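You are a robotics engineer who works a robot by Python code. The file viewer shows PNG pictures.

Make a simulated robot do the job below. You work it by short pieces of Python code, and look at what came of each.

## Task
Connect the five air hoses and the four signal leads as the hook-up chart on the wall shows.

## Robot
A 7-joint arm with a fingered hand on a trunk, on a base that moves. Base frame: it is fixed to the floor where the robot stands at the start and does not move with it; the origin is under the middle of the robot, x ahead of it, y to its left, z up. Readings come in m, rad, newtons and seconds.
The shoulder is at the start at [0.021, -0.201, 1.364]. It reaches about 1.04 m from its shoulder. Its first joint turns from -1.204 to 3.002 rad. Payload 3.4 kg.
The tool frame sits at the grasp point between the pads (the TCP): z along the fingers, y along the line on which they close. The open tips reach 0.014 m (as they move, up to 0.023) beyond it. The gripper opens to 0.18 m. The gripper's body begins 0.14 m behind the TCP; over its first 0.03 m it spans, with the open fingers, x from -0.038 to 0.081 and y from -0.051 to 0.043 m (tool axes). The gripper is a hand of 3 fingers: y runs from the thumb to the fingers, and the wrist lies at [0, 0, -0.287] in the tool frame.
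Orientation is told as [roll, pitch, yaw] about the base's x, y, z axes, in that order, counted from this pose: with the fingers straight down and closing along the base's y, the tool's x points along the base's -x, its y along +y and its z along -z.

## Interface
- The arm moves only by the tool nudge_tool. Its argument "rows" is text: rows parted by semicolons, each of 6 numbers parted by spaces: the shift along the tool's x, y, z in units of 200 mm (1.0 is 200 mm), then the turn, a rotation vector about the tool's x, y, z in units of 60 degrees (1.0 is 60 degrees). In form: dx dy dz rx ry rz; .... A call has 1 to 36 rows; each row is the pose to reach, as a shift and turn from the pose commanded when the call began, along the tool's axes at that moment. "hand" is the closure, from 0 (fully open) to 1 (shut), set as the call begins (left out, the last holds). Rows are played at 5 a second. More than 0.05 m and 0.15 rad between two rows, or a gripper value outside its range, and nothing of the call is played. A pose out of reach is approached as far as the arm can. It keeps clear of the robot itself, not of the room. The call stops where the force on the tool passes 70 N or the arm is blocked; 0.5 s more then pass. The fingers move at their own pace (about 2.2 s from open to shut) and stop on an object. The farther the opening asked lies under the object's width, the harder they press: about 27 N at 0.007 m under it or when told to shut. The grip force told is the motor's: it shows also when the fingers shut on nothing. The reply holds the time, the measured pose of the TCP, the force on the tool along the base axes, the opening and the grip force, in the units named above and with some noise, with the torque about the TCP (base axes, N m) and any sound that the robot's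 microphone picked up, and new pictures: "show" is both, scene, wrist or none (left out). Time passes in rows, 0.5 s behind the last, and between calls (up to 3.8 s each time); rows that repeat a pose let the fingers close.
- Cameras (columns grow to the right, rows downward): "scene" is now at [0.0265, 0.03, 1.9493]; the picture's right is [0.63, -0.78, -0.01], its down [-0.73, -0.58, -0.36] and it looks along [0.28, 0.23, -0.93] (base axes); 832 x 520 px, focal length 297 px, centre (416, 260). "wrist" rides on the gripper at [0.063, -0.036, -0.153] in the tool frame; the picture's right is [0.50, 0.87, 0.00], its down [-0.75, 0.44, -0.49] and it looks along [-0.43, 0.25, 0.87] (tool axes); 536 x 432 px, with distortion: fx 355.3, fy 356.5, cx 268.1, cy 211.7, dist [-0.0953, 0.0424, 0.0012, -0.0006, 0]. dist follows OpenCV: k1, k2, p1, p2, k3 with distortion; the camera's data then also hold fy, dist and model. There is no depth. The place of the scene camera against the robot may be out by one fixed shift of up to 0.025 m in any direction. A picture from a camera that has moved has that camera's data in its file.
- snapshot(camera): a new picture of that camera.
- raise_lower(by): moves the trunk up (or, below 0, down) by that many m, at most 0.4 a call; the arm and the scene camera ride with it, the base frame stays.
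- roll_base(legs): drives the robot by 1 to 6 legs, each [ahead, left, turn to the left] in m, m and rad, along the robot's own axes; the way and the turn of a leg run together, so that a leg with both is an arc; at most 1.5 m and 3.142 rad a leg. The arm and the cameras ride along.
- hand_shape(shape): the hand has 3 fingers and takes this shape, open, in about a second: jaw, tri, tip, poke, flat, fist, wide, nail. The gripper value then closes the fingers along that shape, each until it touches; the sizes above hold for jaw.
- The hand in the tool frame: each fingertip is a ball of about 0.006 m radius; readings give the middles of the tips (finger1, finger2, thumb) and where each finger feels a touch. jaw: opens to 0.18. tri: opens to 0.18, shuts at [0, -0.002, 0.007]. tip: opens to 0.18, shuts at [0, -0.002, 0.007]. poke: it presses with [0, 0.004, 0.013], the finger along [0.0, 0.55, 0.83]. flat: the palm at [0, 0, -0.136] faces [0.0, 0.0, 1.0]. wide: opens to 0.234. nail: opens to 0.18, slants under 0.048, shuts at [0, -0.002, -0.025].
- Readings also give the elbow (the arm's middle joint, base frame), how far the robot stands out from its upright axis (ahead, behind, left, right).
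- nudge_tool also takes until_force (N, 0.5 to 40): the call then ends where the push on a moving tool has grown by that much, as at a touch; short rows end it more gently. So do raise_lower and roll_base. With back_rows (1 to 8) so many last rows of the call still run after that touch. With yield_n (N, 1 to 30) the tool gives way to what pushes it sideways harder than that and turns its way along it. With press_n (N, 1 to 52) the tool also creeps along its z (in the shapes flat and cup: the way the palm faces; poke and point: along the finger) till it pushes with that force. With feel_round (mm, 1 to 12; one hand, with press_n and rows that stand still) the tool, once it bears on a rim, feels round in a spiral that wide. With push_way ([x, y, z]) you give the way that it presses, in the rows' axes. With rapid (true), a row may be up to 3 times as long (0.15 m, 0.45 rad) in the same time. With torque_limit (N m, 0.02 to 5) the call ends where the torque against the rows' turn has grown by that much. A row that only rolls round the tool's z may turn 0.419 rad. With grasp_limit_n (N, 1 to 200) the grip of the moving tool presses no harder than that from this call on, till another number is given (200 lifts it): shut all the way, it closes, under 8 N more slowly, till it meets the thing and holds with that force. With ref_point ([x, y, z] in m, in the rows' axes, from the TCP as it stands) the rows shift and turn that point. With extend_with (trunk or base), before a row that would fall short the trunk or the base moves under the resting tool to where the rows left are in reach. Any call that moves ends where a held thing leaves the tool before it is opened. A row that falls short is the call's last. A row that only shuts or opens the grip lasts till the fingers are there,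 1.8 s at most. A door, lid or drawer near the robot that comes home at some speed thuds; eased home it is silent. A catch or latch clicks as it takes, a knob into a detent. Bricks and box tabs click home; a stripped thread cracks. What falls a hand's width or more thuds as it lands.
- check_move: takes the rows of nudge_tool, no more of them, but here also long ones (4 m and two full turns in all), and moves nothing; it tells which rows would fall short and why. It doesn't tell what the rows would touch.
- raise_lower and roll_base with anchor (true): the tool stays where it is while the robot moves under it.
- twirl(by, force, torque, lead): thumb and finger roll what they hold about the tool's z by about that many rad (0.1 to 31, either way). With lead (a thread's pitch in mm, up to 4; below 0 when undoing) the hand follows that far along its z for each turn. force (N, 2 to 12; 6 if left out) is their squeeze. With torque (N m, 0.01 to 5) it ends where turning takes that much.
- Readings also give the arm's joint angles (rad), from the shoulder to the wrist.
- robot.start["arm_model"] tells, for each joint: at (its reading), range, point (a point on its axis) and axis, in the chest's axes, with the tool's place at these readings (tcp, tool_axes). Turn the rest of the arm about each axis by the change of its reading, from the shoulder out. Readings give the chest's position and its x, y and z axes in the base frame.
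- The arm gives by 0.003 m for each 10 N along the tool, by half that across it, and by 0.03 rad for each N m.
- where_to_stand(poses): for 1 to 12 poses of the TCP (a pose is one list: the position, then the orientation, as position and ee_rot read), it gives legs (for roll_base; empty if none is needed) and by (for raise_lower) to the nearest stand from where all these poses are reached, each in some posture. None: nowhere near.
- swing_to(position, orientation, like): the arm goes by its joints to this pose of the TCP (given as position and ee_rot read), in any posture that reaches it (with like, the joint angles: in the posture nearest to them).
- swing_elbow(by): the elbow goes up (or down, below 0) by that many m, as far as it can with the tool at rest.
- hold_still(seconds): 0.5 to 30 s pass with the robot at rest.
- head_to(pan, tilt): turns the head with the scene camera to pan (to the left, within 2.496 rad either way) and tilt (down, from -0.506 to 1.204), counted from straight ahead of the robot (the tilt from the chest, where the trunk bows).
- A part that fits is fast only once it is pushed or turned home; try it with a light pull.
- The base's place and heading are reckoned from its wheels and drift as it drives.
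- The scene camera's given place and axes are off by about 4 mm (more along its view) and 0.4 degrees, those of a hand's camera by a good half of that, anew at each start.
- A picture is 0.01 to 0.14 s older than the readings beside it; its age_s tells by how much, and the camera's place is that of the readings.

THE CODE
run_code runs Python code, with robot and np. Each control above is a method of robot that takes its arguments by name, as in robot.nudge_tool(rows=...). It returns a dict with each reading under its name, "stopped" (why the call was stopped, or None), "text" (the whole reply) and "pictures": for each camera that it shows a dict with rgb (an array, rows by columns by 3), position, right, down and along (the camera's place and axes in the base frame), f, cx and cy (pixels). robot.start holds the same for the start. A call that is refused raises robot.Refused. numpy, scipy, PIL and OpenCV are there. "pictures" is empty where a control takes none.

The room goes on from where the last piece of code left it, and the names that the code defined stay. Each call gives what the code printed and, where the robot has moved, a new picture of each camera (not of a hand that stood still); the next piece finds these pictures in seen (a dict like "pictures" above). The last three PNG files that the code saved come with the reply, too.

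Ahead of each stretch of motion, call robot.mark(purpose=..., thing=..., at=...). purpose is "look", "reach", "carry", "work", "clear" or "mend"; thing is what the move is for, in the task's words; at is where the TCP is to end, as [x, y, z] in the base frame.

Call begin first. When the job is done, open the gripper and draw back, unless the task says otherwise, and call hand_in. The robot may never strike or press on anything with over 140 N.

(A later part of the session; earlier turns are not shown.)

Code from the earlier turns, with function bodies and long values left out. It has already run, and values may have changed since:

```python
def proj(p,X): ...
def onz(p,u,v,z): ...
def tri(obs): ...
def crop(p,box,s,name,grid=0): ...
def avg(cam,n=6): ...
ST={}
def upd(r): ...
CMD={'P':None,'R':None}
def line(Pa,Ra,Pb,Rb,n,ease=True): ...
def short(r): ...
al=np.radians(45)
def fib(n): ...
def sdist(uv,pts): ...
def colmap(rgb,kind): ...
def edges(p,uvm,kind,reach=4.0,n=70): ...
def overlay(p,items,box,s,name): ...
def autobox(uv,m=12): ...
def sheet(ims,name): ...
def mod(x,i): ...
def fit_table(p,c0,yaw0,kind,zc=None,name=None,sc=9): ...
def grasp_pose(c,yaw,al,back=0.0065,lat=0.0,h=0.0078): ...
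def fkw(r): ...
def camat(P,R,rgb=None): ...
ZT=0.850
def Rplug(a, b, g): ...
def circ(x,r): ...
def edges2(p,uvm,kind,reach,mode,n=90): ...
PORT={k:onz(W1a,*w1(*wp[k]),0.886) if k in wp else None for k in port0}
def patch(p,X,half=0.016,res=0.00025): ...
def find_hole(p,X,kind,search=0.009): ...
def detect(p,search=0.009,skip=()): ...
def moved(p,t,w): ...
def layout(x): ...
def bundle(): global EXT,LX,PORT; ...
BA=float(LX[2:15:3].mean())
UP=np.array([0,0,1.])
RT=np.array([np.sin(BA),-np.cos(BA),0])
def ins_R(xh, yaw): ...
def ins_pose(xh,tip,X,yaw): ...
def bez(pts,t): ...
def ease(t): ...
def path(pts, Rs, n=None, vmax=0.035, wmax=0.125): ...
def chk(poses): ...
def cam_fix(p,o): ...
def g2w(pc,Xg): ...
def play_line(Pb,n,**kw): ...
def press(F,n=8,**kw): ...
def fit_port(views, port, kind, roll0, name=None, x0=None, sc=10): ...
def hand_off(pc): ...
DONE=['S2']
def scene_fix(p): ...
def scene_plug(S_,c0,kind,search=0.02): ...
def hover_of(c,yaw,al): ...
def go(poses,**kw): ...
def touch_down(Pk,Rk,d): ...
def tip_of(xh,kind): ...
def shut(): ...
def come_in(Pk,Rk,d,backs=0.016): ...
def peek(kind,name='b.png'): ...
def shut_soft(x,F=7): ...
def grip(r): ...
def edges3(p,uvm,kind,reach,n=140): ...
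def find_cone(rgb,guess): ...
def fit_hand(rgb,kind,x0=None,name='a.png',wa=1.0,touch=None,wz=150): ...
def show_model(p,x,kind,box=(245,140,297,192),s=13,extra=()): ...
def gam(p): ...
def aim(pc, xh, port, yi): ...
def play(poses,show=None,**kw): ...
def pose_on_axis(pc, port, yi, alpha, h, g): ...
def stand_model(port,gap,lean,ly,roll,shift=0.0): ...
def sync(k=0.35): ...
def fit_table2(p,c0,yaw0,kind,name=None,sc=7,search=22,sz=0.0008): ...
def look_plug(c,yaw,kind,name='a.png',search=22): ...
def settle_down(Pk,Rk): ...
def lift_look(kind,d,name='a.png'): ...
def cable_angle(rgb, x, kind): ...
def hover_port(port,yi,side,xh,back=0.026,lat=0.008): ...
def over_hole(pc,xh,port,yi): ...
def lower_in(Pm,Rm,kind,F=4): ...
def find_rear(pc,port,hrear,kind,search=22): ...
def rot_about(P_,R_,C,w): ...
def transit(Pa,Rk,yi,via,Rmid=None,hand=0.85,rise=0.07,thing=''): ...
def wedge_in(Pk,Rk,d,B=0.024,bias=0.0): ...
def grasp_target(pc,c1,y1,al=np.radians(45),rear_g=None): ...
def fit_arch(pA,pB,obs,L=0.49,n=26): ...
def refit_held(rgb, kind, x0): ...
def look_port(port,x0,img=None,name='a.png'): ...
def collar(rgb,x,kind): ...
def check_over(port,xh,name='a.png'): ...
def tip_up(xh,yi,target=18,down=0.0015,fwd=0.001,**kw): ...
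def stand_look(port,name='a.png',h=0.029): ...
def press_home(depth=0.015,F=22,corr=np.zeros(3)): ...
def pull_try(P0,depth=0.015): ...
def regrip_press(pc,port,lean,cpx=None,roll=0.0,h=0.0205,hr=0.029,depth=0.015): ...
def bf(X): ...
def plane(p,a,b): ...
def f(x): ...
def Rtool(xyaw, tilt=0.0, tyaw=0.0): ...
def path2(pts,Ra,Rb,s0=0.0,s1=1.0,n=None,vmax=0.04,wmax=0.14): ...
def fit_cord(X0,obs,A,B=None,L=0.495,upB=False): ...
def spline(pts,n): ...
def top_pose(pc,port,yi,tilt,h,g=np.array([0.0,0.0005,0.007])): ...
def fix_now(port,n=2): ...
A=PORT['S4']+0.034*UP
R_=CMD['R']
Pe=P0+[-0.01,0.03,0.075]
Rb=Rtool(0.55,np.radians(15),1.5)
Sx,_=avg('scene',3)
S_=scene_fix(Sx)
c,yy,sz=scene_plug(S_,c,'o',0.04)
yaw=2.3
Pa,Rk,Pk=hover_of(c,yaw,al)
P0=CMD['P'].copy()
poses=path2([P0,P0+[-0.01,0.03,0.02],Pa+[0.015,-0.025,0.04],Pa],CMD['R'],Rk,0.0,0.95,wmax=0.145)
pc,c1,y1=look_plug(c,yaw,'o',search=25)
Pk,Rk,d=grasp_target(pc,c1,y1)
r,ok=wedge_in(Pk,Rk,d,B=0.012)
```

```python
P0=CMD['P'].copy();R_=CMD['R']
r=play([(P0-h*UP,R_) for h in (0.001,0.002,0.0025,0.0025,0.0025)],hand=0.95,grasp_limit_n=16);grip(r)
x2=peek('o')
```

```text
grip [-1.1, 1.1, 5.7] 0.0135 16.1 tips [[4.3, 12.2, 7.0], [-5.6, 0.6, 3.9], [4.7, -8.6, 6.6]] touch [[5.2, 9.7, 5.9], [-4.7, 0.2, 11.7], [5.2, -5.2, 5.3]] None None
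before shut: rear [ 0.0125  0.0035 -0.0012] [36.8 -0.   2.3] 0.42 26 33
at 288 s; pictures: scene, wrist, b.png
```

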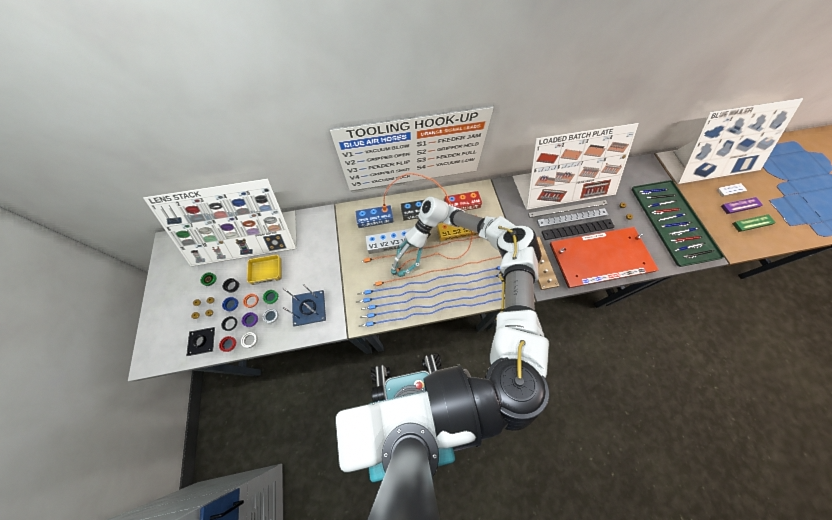

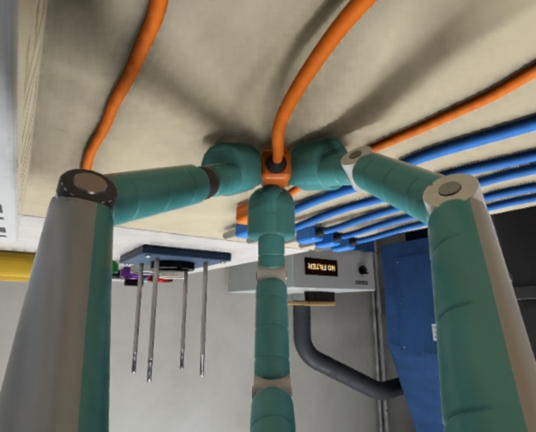

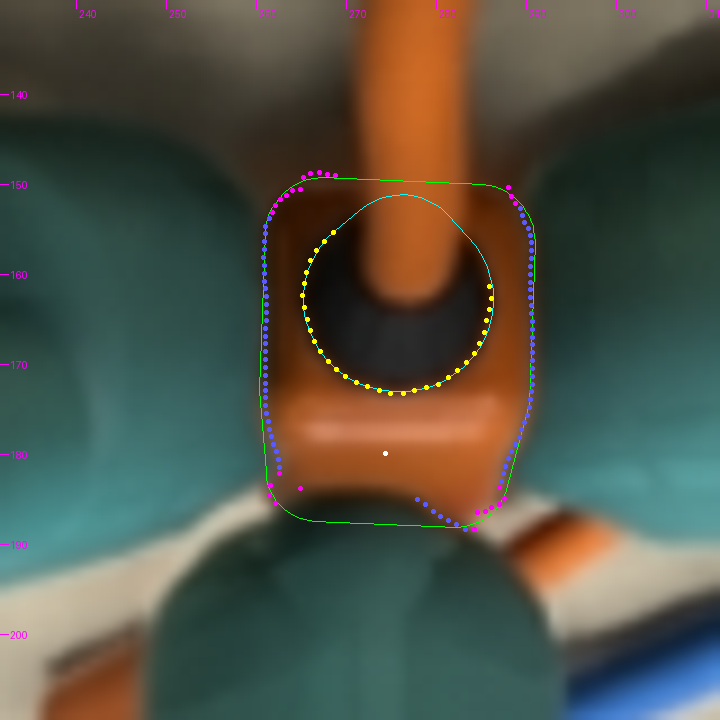

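```python
robot.mark(purpose='carry',thing='S4 signal lead plug to VACUUM LOW',at=list(PORT['LOW']+0.025*UP))
xh,Wb=lift_look('o',d)
```

```text
grip [0.7, 0.3, -0.5] 0.0134 16.3 tips [[6.8, 11.9, 6.8], [-3.6, 0.4, 4.4], [4.7, -8.6, 6.6]] touch [[6.3, 8.6, 7.4], [-0.5, -2.0, 7.4], [5.5, -5.0, 6.4]] None None
held [ 0.0123  0.0028 -0.0003] [29.  -0.3 -1.2] [-0.0051  0.0026  0.0312] [np.float64(0.16261529849217027), 27, 32]
at 290 s; pictures: scene, wrist, a.png
```

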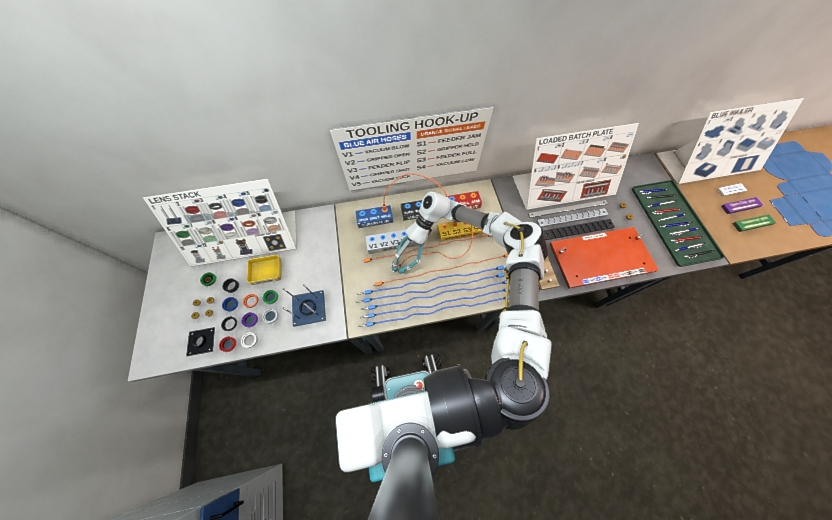

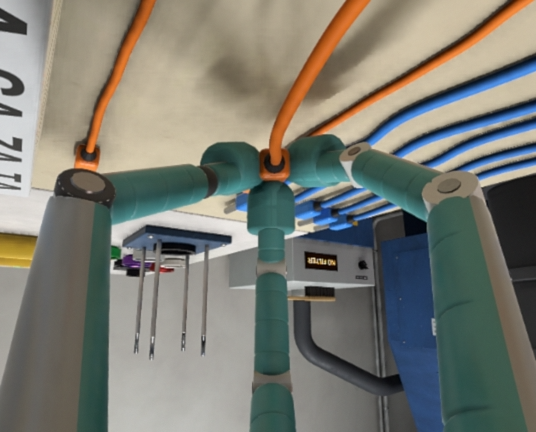

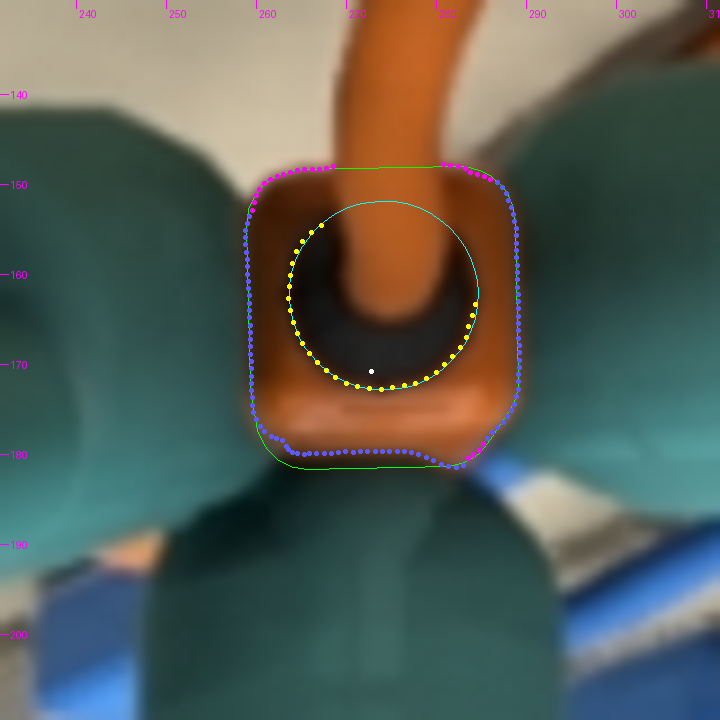

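```python
r=upd(robot.hold_still(seconds=2.0));grip(r)
Wb,_=avg('wrist',3);print(collar(Wb['rgb'],xh,'o'))
xh2,tp,*e_=fit_hand(Wb['rgb'],'o',xh,'a.png');print(xh2[:3],np.degrees(xh2[3:6]))
```

```text
grip [0.1, 0.0, -0.2] 0.0134 15.5 tips [[7.7, 10.7, 6.8], [-2.6, 1.1, 4.5], [5.9, -9.4, 5.6]] touch [[6.8, 7.3, 7.0], [0.3, -0.9, 8.0], [6.1, -5.6, 6.0]] None None
[-2.1927 -0.7052]
[ 0.0129  0.0019 -0.001 ] [28.7743  1.2506 -3.8887]
at 292 s; pictures: scene, wrist, a.png
```

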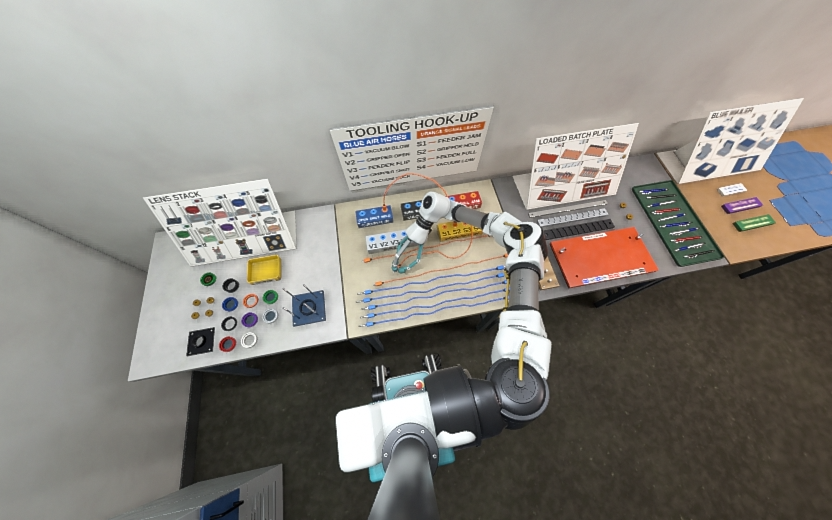

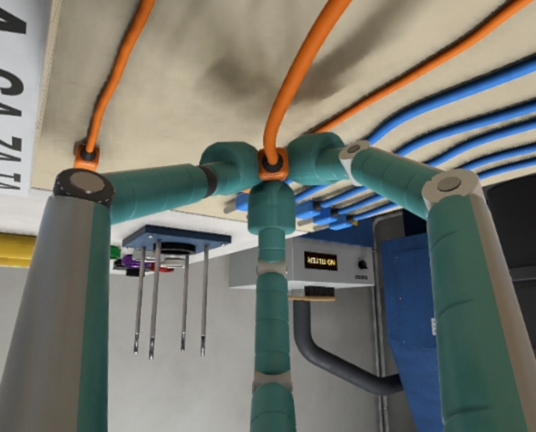

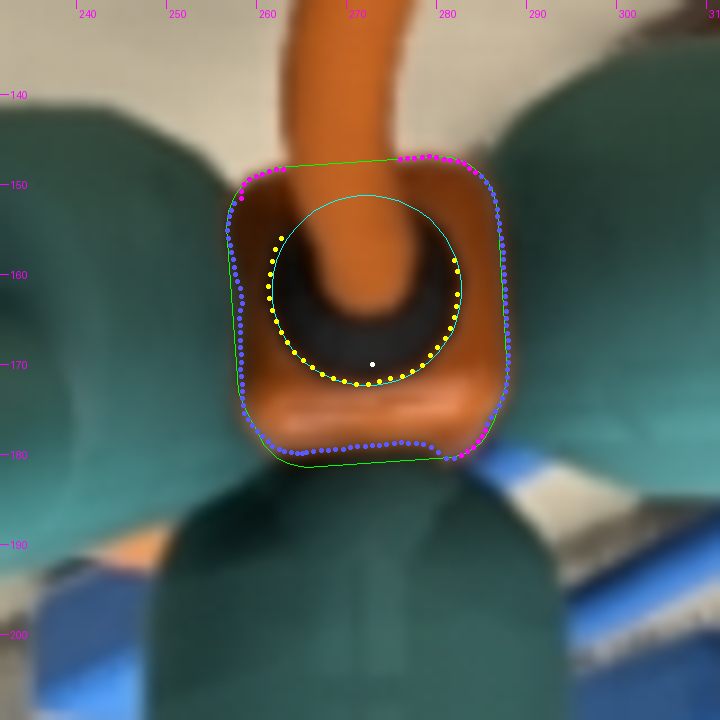

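```python
xh=xh2;yi=BA-0.2;tp=tip_of(xh,'o')
T=np.array([0.578,0.285,ZT])
Pm,Rm=ins_pose(xh,tp,T,yi)
P0=CMD['P'].copy()
poses=path2([P0,P0+[0.005,-0.01,0.035],Pm+0.04*UP,Pm+0.008*UP],CMD['R'],Rm,0.05,0.9,wmax=0.14)
robot.mark(purpose='mend',thing='try the grip on the S4 lead plug before pressing it home',at=list(Pm))
print(len(poses));r=go(poses);sync();grip(r)
Wb,_=avg('wrist',3);xh2,tp,*e_=fit_hand(Wb['rgb'],'o',xh,'a.png');print(xh2[:3],np.degrees(xh2[3:6]),e_)
```

```text
17
grip [0.6, -0.9, -0.2] 0.0134 15.9 tips [[6.6, 11.1, 5.6], [-2.9, 0.3, 5.0], [5.9, -9.4, 5.6]] touch [[7.7, 7.8, 6.1], [0.5, -0.7, 6.4], [5.4, -5.9, 6.3]] None None
[0.0117 0.0016 0.0008] [25.7502  1.8123 -2.8099] [np.float64(0.1992137001442984), 25, 35]
at 296 s; pictures: scene, wrist, a.png
```

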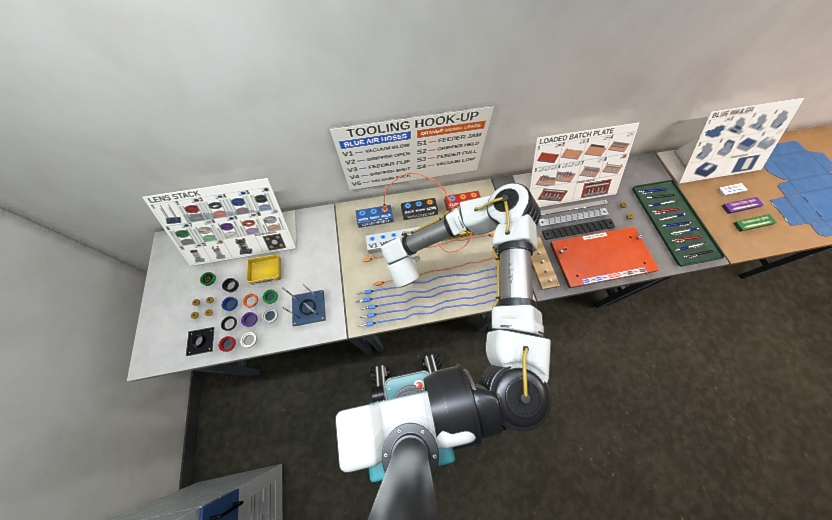

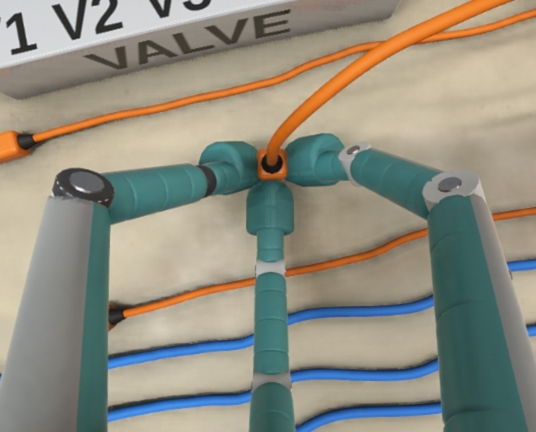

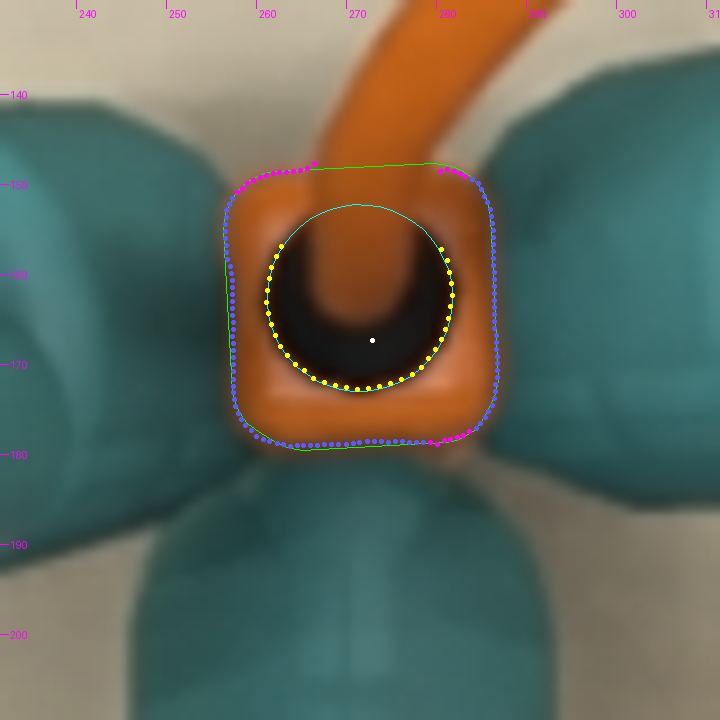

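```python
xh=xh2;tp=tip_of(xh,'o');Pm,Rm=ins_pose(xh,tp,T,yi)
r=play(line(CMD['P'],CMD['R'],Pm+0.003*UP,Rm,2,False)+line(Pm+0.003*UP,Rm,Pm-0.008*UP,Rm,5,False),until_force=2);grip(r)
Pz=np.r_[Pm[:2],ST['P'][2]];CMD['P'],CMD['R']=Pz,Rm;print('contact',ST['P']-Pm);z0=ST['P'].copy()
for dz in (0.004,0.008,0.011):
    r=play([(Pz-dz*UP,Rm)]);print(dz,'sunk',((ST['P']-z0)*1000).round(1));grip(r)
    if (z0-ST['P'])[2]>0.005 or r['force'][2]>16: break
Wb,_=avg('wrist',2);xh2,tp,*e_=fit_hand(Wb['rgb'],'o',xh,'a.png');print(xh2[:3],np.degrees(xh2[3:6]),e_)
```

```text
grip [-0.5, 0.9, 0.5] 0.0134 15.8 tips [[6.6, 11.1, 5.6], [-2.9, 0.3, 5.0], [5.9, -9.4, 5.6]] touch [[7.0, 7.6, 5.1], [1.1, -1.2, 8.2], [5.1, -5.6, 6.6]] stopped in row 7: the force on the tool changed by as much as was asked; the commanded pose now lies on the row's line, as far along as the tool got None
contact [ 0.0002 -0.0013 -0.0051]
0.004 sunk [-1.1  0.2  1.7]
grip [0.7, 0.6, 6.0] 0.0134 16.1 tips [[6.6, 11.1, 5.6], [-2.9, 0.3, 5.0], [5.9, -9.4, 5.6]] touch [[6.5, 7.9, 6.2], [0.6, -0.9, 6.5], [6.1, -6.2, 6.2]] None None
0.008 sunk [-0.6  1.2 -0.3]
grip [-0.9, 0.8, 11.2] 0.0138 15.7 tips [[7.1, 10.3, 5.4], [-2.9, 0.3, 5.0], [5.9, -9.4, 5.6]] touch [[7.0, 7.4, 6.4], [1.4, -1.0, 8.1], [5.6, -5.9, 6.0]] None None
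0.011 sunk [-1.2  1.  -0.3]
grip [-2.1, 0.7, 17.5] 0.0146 16.2 tips [[7.6, 11.0, 6.4], [-2.9, 0.3, 5.0], [5.9, -9.4, 5.6]] touch [[7.2, 7.4, 6.4], [-0.2, -1.9, 8.8], [6.9, -6.5, 6.5]] None None
[ 0.0129  0.0003 -0.0001] [25.2905  3.5471 -2.4854] [np.float64(0.19359488948390435), 27, 34]
at 300 s; pictures: scene, wrist, a.png
```

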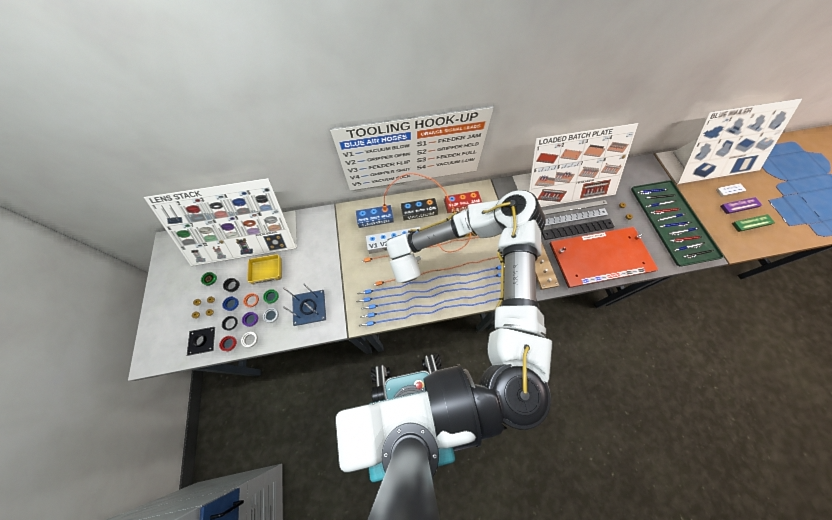

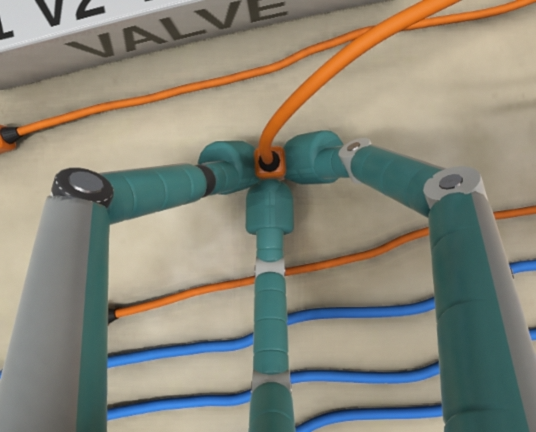

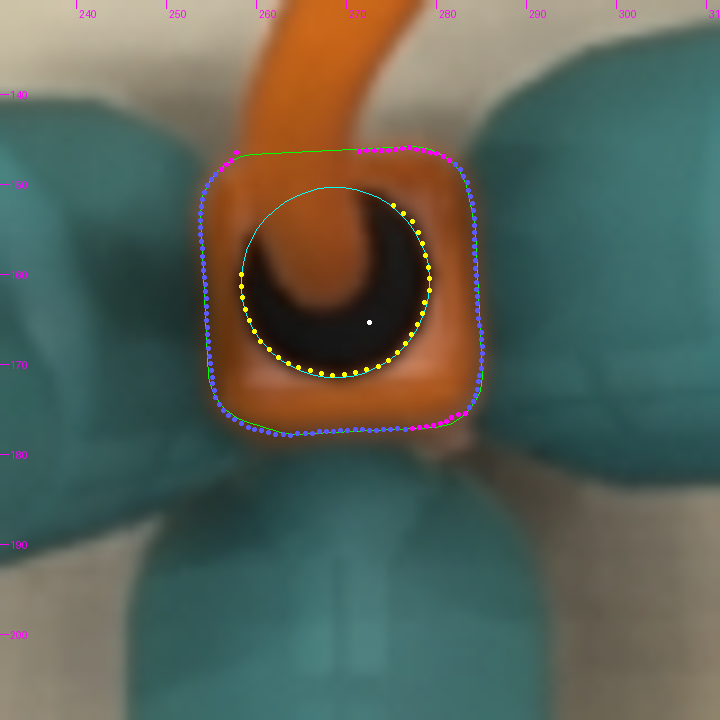

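```python
port='LOW';yi=BA-0.35
Ph,Rh,Pin=hover_port(port,yi,-1,xh)
P0=Pz.copy()
poses=[(Pz-0.003*UP,Rm),(Pz+0.012*UP,Rm)]+path2([Pz+0.012*UP,P0+[0,-0.005,0.10],np.array([0.70,0.24,0.99]),Ph+[-0.04,0.012,0.025],Ph],Rm,Rh,0.1,0.85,vmax=0.04)
robot.mark(purpose='carry',thing='S4 signal lead plug to VACUUM LOW',at=list(Pin))
print(len(poses));r=go(poses);sync();grip(r)
Wa,o,pc,xh,tp,tw,ax=look_port(port,xh2)
```

```text
14
grip [0.6, -0.5, 0.8] 0.015 15.4 tips [[7.6, 11.0, 6.4], [-2.9, 0.3, 5.0], [5.1, -9.9, 4.3]] touch [[6.7, 7.4, 6.3], [0.3, -0.5, 7.1], [6.1, -6.4, 5.5]] None None
in hand [0.0124 0.001  0.0001] [26.6  2.8  0.1] res 0.12 22 34 | ports ['V4', 'V5', 'S1', 'S3', 'BLOW', 'LOW', 'FLIP', 'FULL'] [-0.0007 -0.0005  0.0008  0.0025 -0.0015  0.0005] 3.85 
 tip-port [-0.0262  0.0002  0.0177] axis [-0.0186 -0.0103 -0.9998]
at 304 s; pictures: scene, wrist, a.png
```

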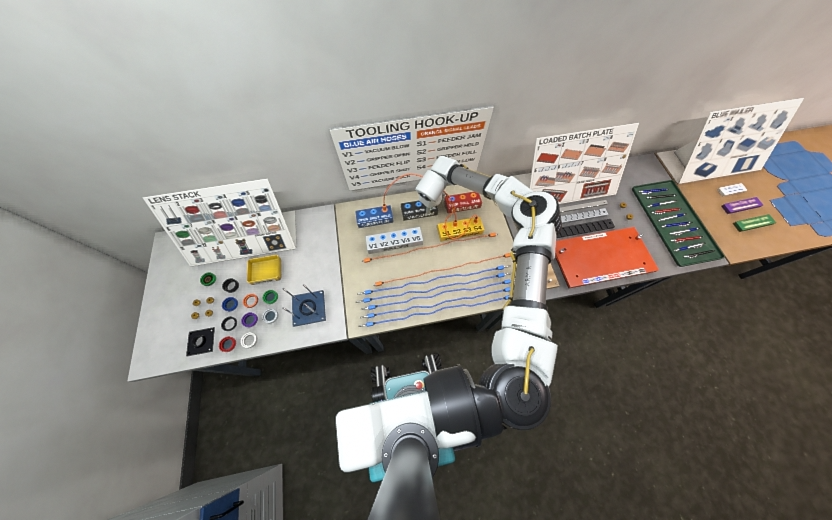

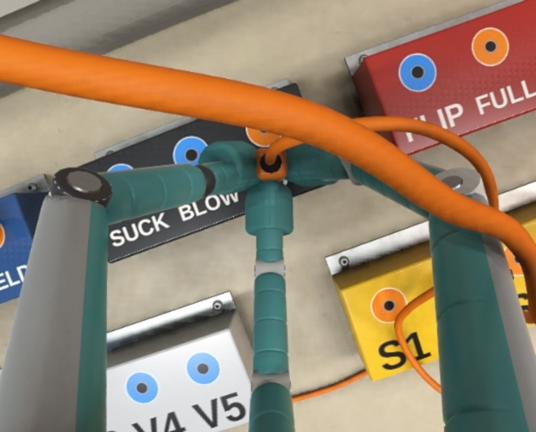

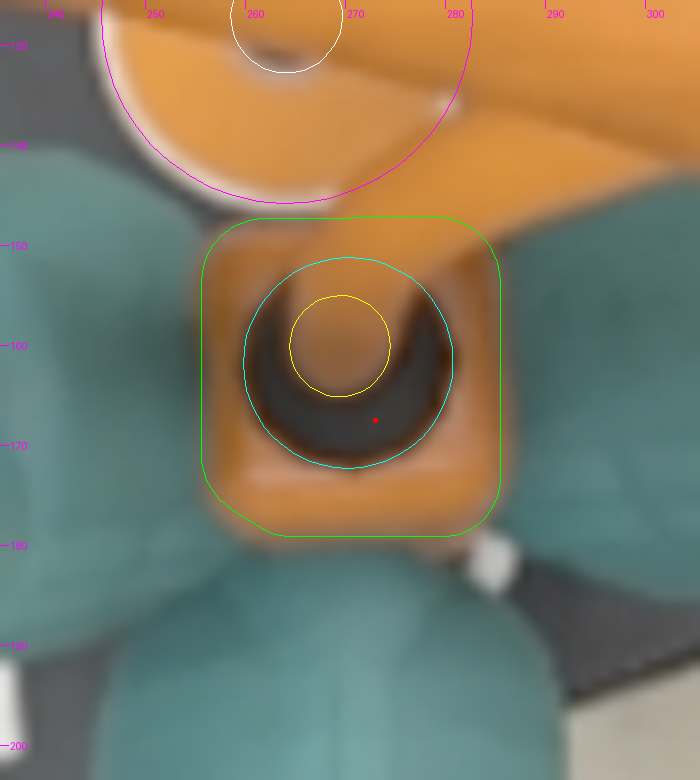

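```python
_cam_fix0=globals().get('_cam_fix0',cam_fix)
def cam_fix(p,o):
    while True:
        pc,x,e=_cam_fix0(p,o)
        if e<0.7 or len(o)<=1: return pc,x,e
        k=max(o,key=lambda k:np.abs(proj(pc,PORT[k])[0]-o[k]).max());del o[k]
pc,xx,ee=cam_fix(Wa,o);print(list(o),xx,ee)
Pm,Rm=aim(pc,xh,port,yi)
r=go(path([CMD['P'],Pm+0.016*UP,Pm+0.004*UP],[CMD['R'],Rm],n=5));grip(r)
err,z,o,pc=check_over(port,xh)
```

```text
['V4', 'V5', 'S1', 'BLOW', 'FLIP', 'FULL'] [-0.0003  0.0001  0.0007  0.      0.0007  0.0003] 0.08810141351113998
grip [-0.6, 0.1, -0.4] 0.0083 0.0 tips [[6.0, 8.3, 7.2], [-9.7, 0.2, 7.7], [5.3, -9.2, 7.6]] touch [] stopped in row 5: the held thing left the tool; the commanded pose is now the measured one None
over hole: err [-0.0017 -0.0016  0.0062] collar shift px [-0.4  -0.85] ports ['S1', 'FULL'] 0.02
at 306 s; pictures: scene, wrist, a.png
```

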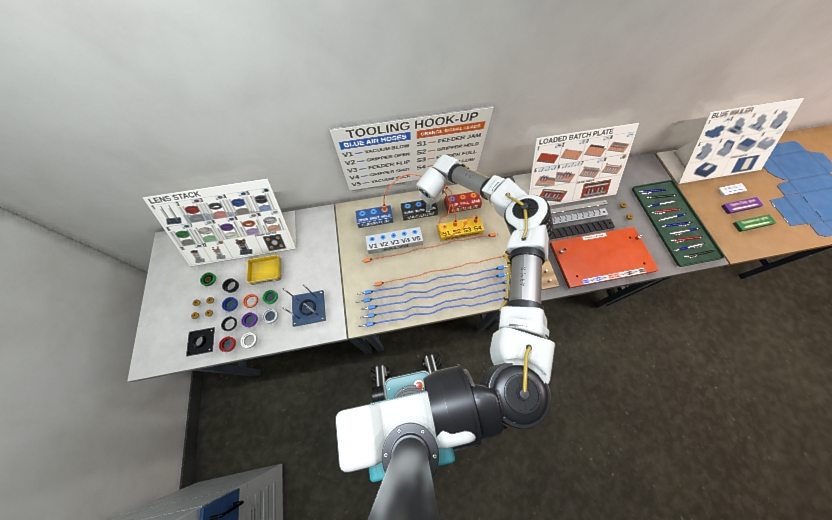

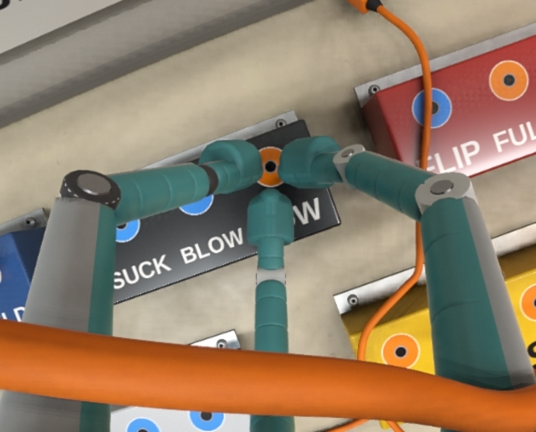

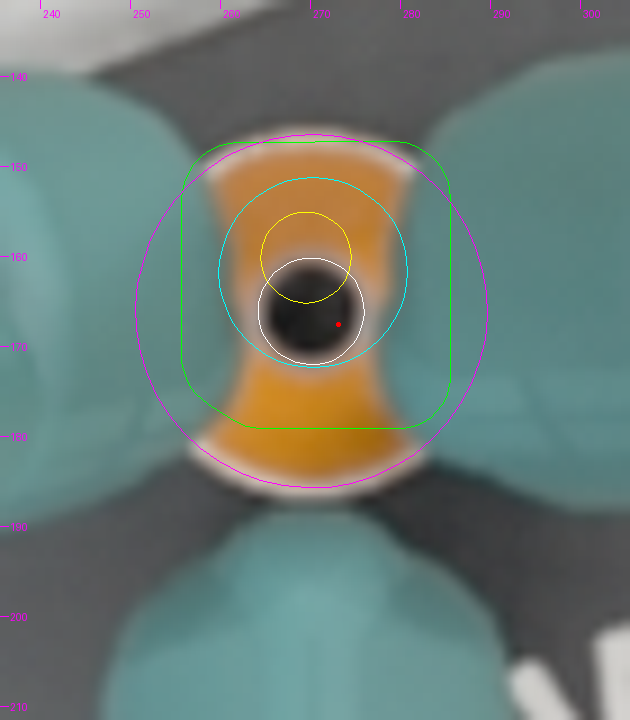

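```python
Sx,_=avg('scene',4);Wx,_=avg('wrist',3);S_=scene_fix(Sx);o=detect(Wx,skip=DONE);pcx,xx,ee=cam_fix(Wx,o)
crop(gam(Sx),(400,160,510,260),12,'a.png',5);crop(gam(Wx),(200,0,536,432),3,'b.png',20)
print(onz(pcx,360,2,0.857),bf(onz(pcx,360,2,0.857)))
```

```text
[0.9394 0.084  0.857 ] [ 0.0854 -0.0944  0.857 ]
at 306 s; pictures: a.png, b.png
```

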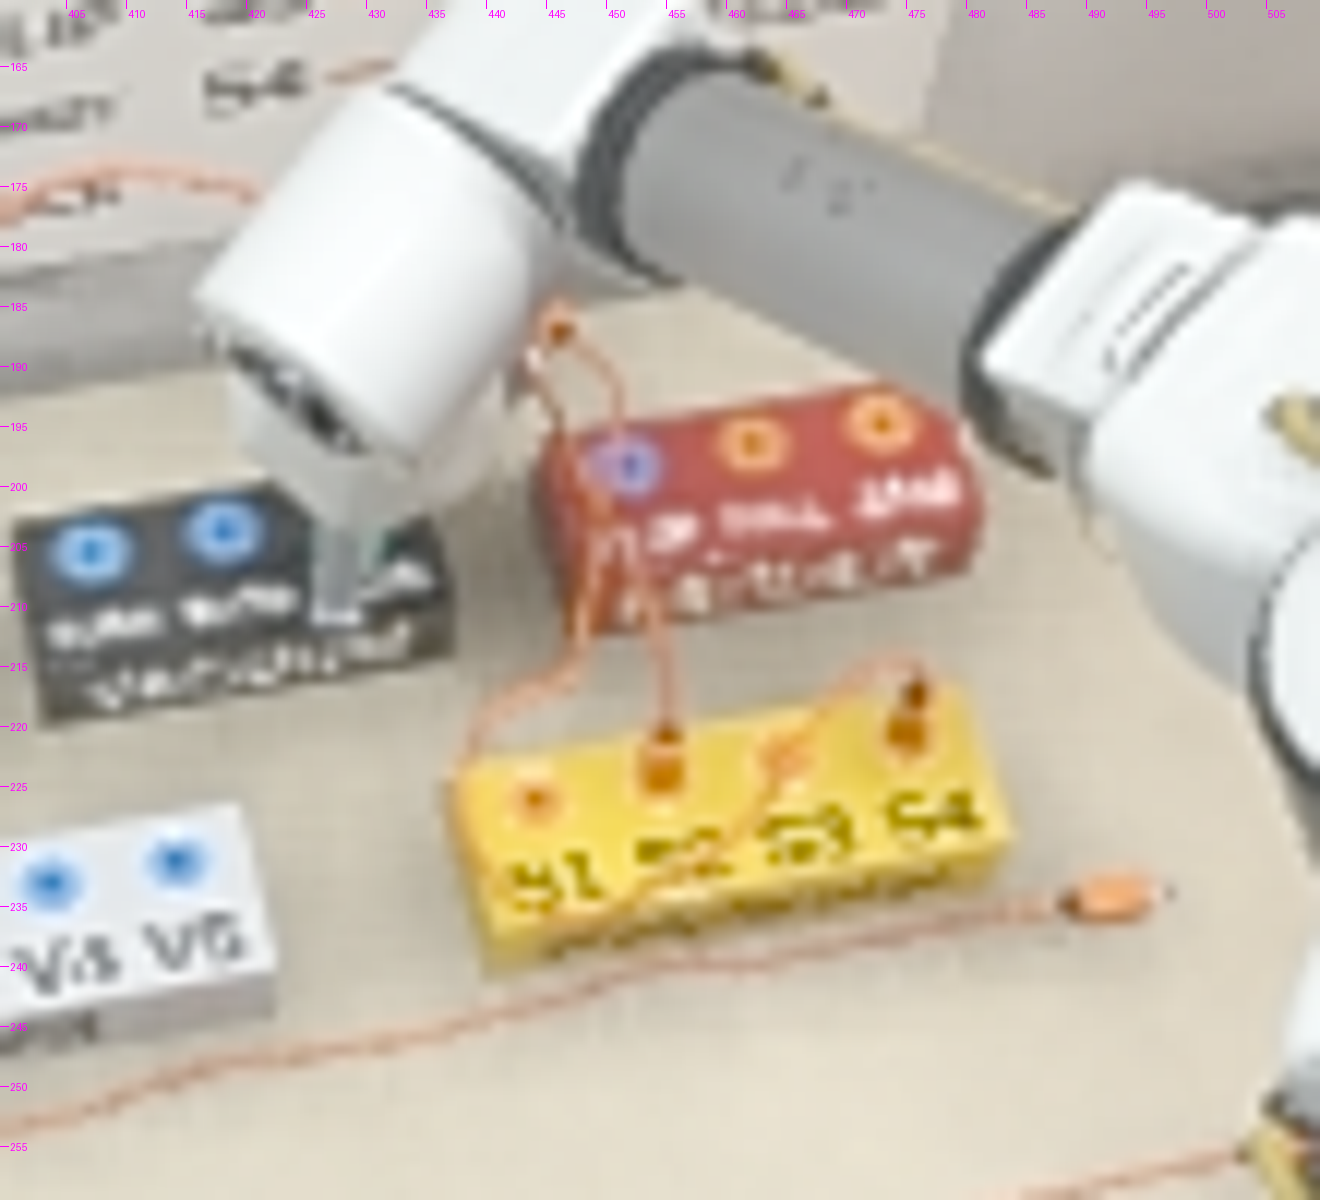

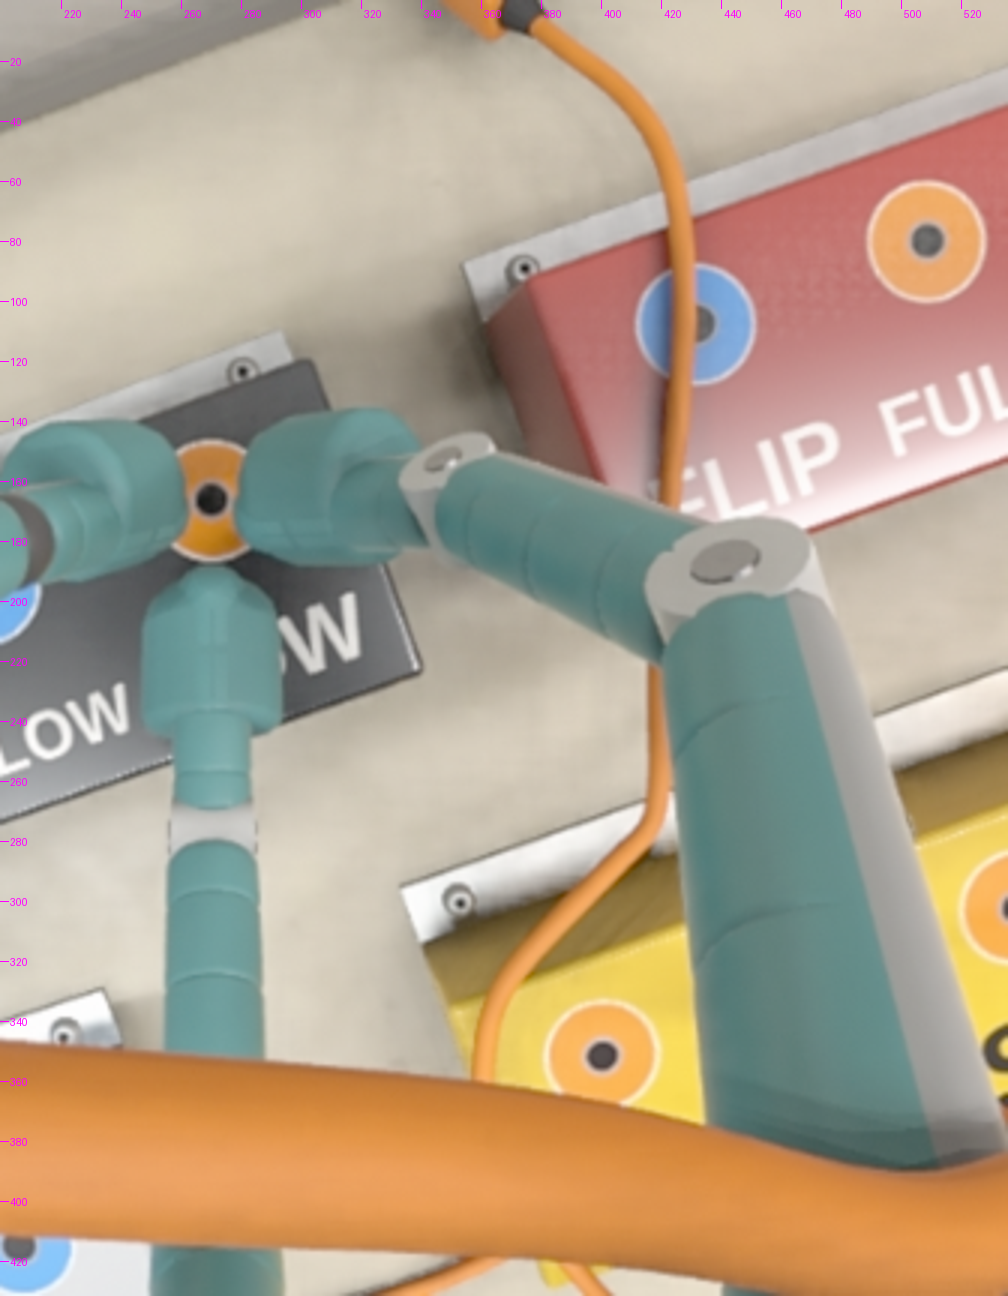

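```python
wp=[(380,9),(400,24),(416,43),(424,62),(427,95),(426,130),(423,165),(418,225),(419,255),(417,273),(405,287),(385,306),(368,327),(361,348),(361,358),(388,422),(397,431)]
sp=[(447.5,187.8),(450,190.5),(451,195),(449.5,203),(448,211),(446.7,215.8),(442,217.8),(438.8,220.5),(437.6,225),(438.5,230),(441,234.5),(447,236),(453,234.3),(459,230),(463,225),(466.5,219.5),(471,215),(474.5,214.3)]
B,e=tri([(S_,446.6,187.2),(pcx,379,8)]);print(B,e)
X0=np.array([A,[0.73,-0.012,0.95],[0.70,0.02,0.95],[0.675,0.08,0.92],[0.69,0.135,0.90],[0.74,0.14,0.895],[0.775,0.10,0.895],[0.86,0.075,0.90],[0.90,0.075,0.89],B])
s=np.r_[0,np.cumsum(np.linalg.norm(np.diff(X0,axis=0),axis=1))];X0=np.stack([np.interp(np.linspace(0,s[-1],26),s,X0[:,i]) for i in range(3)],1)
CO=fit_cord(X0,[(pcx,wp,1.0),(S_,sp,0.6)],A,B)
print(np.c_[np.arange(26),CO,np.array([bf(x) for x in CO])[:,:2]].round(3)[10:],np.linalg.norm(np.diff(CO,axis=0),axis=1).sum())
```

```text
[0.9215 0.0821 0.8821] [7.176117048501066e-05, 7.176117048480467e-05]
[[10.     0.672  0.128  0.898 -0.175 -0.019]
 [11.     0.687  0.139  0.894 -0.158 -0.01 ]
 [12.     0.706  0.143  0.894 -0.139 -0.008]
 [13.     0.725  0.141  0.897 -0.12  -0.012]
 [14.     0.742  0.134  0.902 -0.104 -0.021]
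 [15.     0.755  0.12   0.903 -0.094 -0.037]
 [16.     0.763  0.102  0.901 -0.087 -0.055]
 [17.     0.779  0.094  0.895 -0.072 -0.066]
 [18.     0.798  0.091  0.891 -0.054 -0.071]
 [19.     0.816  0.085  0.892 -0.037 -0.079]
 [20.     0.834  0.079  0.896 -0.02  -0.087]
 [21.     0.853  0.075  0.898 -0.001 -0.093]
 [22.     0.872  0.07   0.898  0.016 -0.1  ]
 [23.     0.89   0.07   0.894  0.035 -0.103]
 [24.     0.908  0.075  0.888  0.053 -0.1  ]
 [25.     0.924  0.083  0.881  0.07  -0.094]] 0.48212334496397796
at 306 s; pictures: none, as the robot has not moved
```

```python
Cg=CO[17]+0.1*(CO[18]-CO[17]);tg=CO[18]-CO[16];cy=np.arctan2(tg[1],tg[0]);print(Cg,cy)
Rc=Rtool(cy-0.05,np.radians(16),-0.45)
Pc=Cg-Rc@np.array([0,-0.003,0.003])
Ph=Pc+0.028*UP
poses=path2([CMD['P'],np.array([0.79,0.16,0.945]),Ph],CMD['R'],Rc,0.1,1.0,vmax=0.03)
robot.mark(purpose='mend',thing='cord of the fallen VACUUM LOW signal lead',at=list(Pc))
print(chk(poses+[(Pc,Rc)]))
r=go(poses,hand=0.895);sync();grip(r)
Sx,_=avg('scene',3);Wx,_=avg('wrist',3);S_=scene_fix(Sx);o=detect(Wx,skip=DONE);pcx,xx,ee=cam_fix(Wx,o);print(list(o))
overlay(gam(Wx),[('line',proj(pcx,CO),(0,255,0)),('pts',proj(pcx,Cg),(0,255,255))],(150,0,420,330),4,'b.png')
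```

```text
[0.7812 0.0935 0.8947] -0.32636314348141465
every row is in reach
grip [-0.4, 0.0, 0.6] 0.0181 0.1 tips [[8.4, 14.1, 7.8], [-16.3, -0.2, 8.4], [8.1, -14.1, 8.1]] touch [] None None
['S3', 'BLOW', 'LOW', 'FULL', 'JAM']
at 307 s; pictures: scene, wrist, b.png
```

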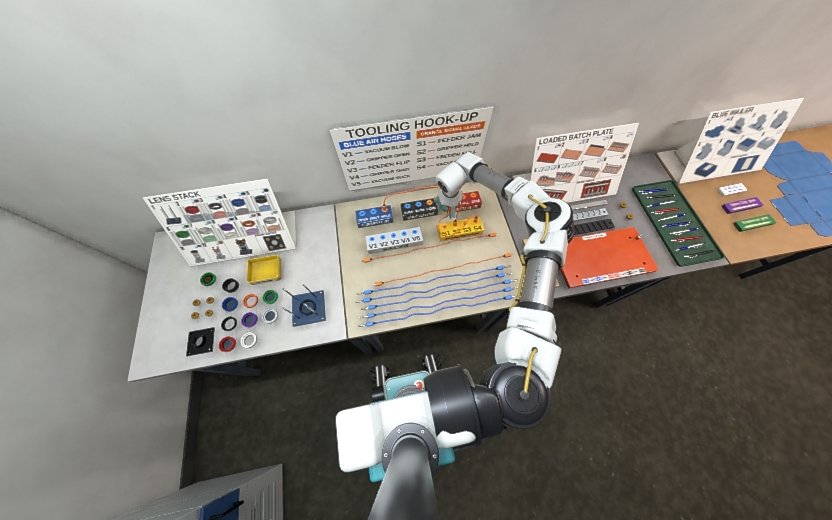

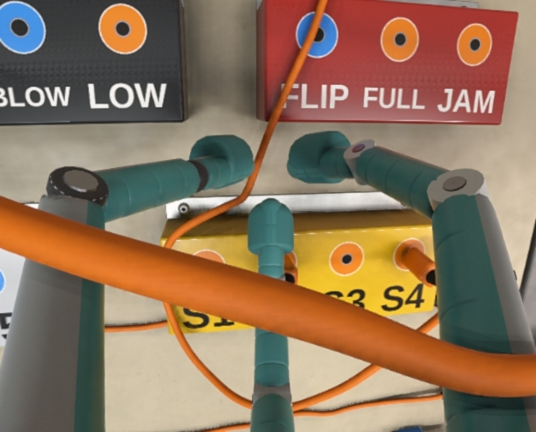

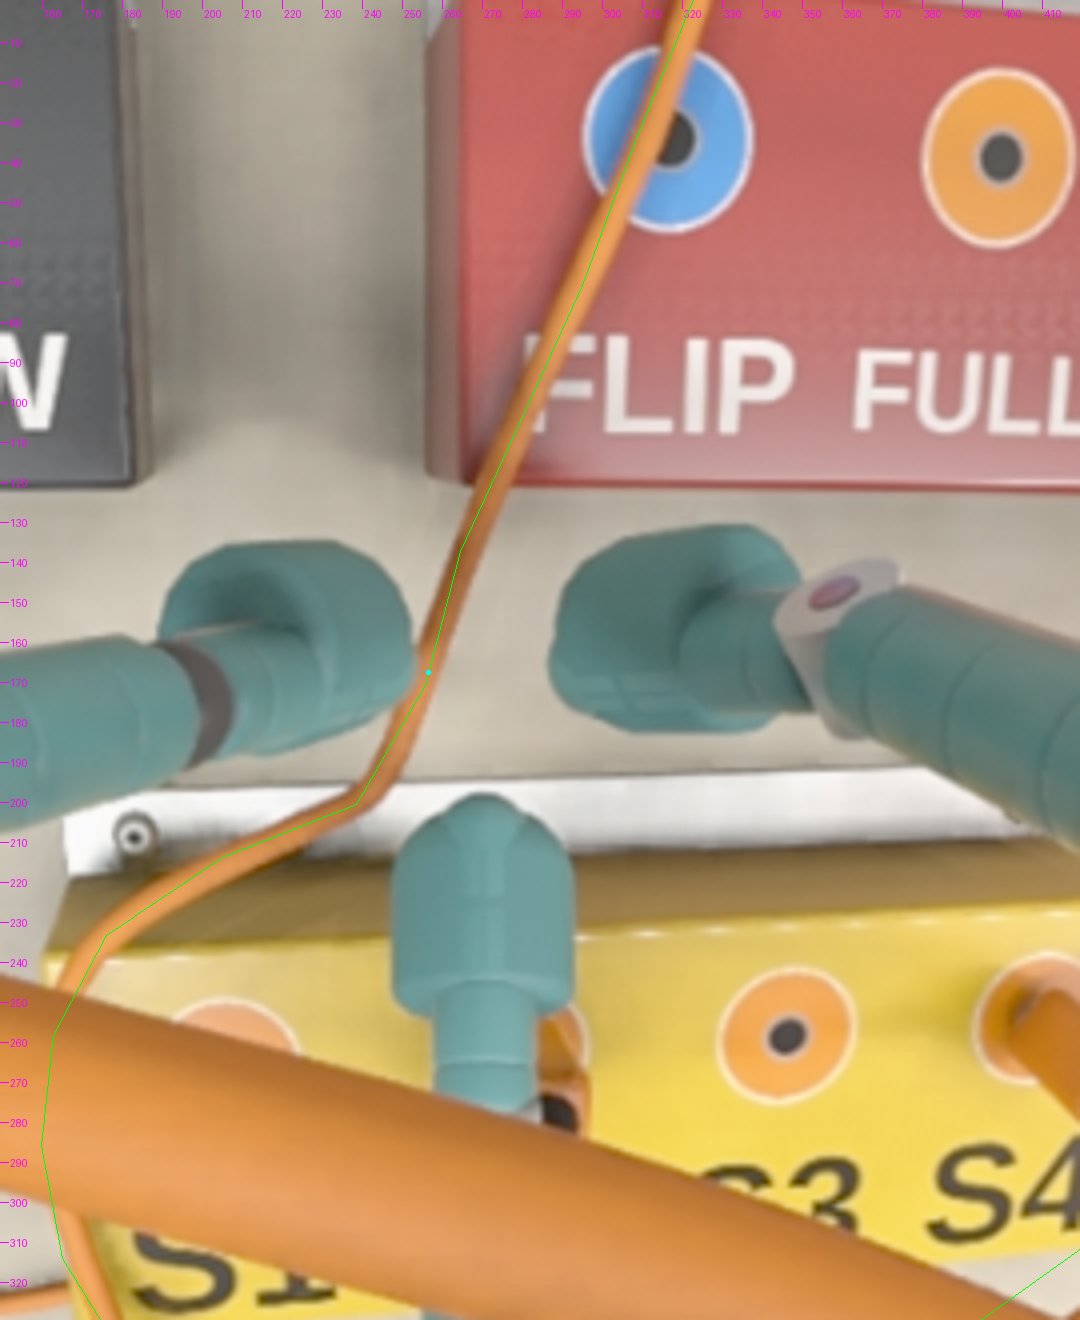

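```python
Pv,Gv=hand_off(pcx)
Pc2=Pc+(CMD['P']-Pv)+0.001*(-RT)
print(Pc2-CMD['P'])
poses=line(CMD['P'],CMD['R'],Pc2,Rc,5,False)
r=go(poses,until_force=3);grip(r);print(ST['P']-Pc2)
if not r['stopped'] or (ST['P']-Pc2)[2]<0.003:
    r=play([(CMD['P'],CMD['R'])]*3,hand=1.0,grasp_limit_n=10);grip(r)
Wx,_=avg('wrist',2);crop(gam(Wx),(170,80,370,300),5,'b.png',10)
```

```text
[ 0.002   0.0007 -0.0272]
grip [-0.1, -0.2, 0.0] 0.0181 0.0 tips [[8.4, 14.1, 7.8], [-16.3, -0.2, 8.4], [8.1, -14.1, 8.1]] touch [] None None
[-0.0017  0.0005  0.0021]
grip [0.8, -0.4, 0.4] 0.0 9.6 tips [[3.8, 7.4, 8.2], [-6.3, 1.2, 8.6], [2.1, -3.1, 8.4]] touch [] None None
at 311 s; pictures: scene, wrist, b.png
```

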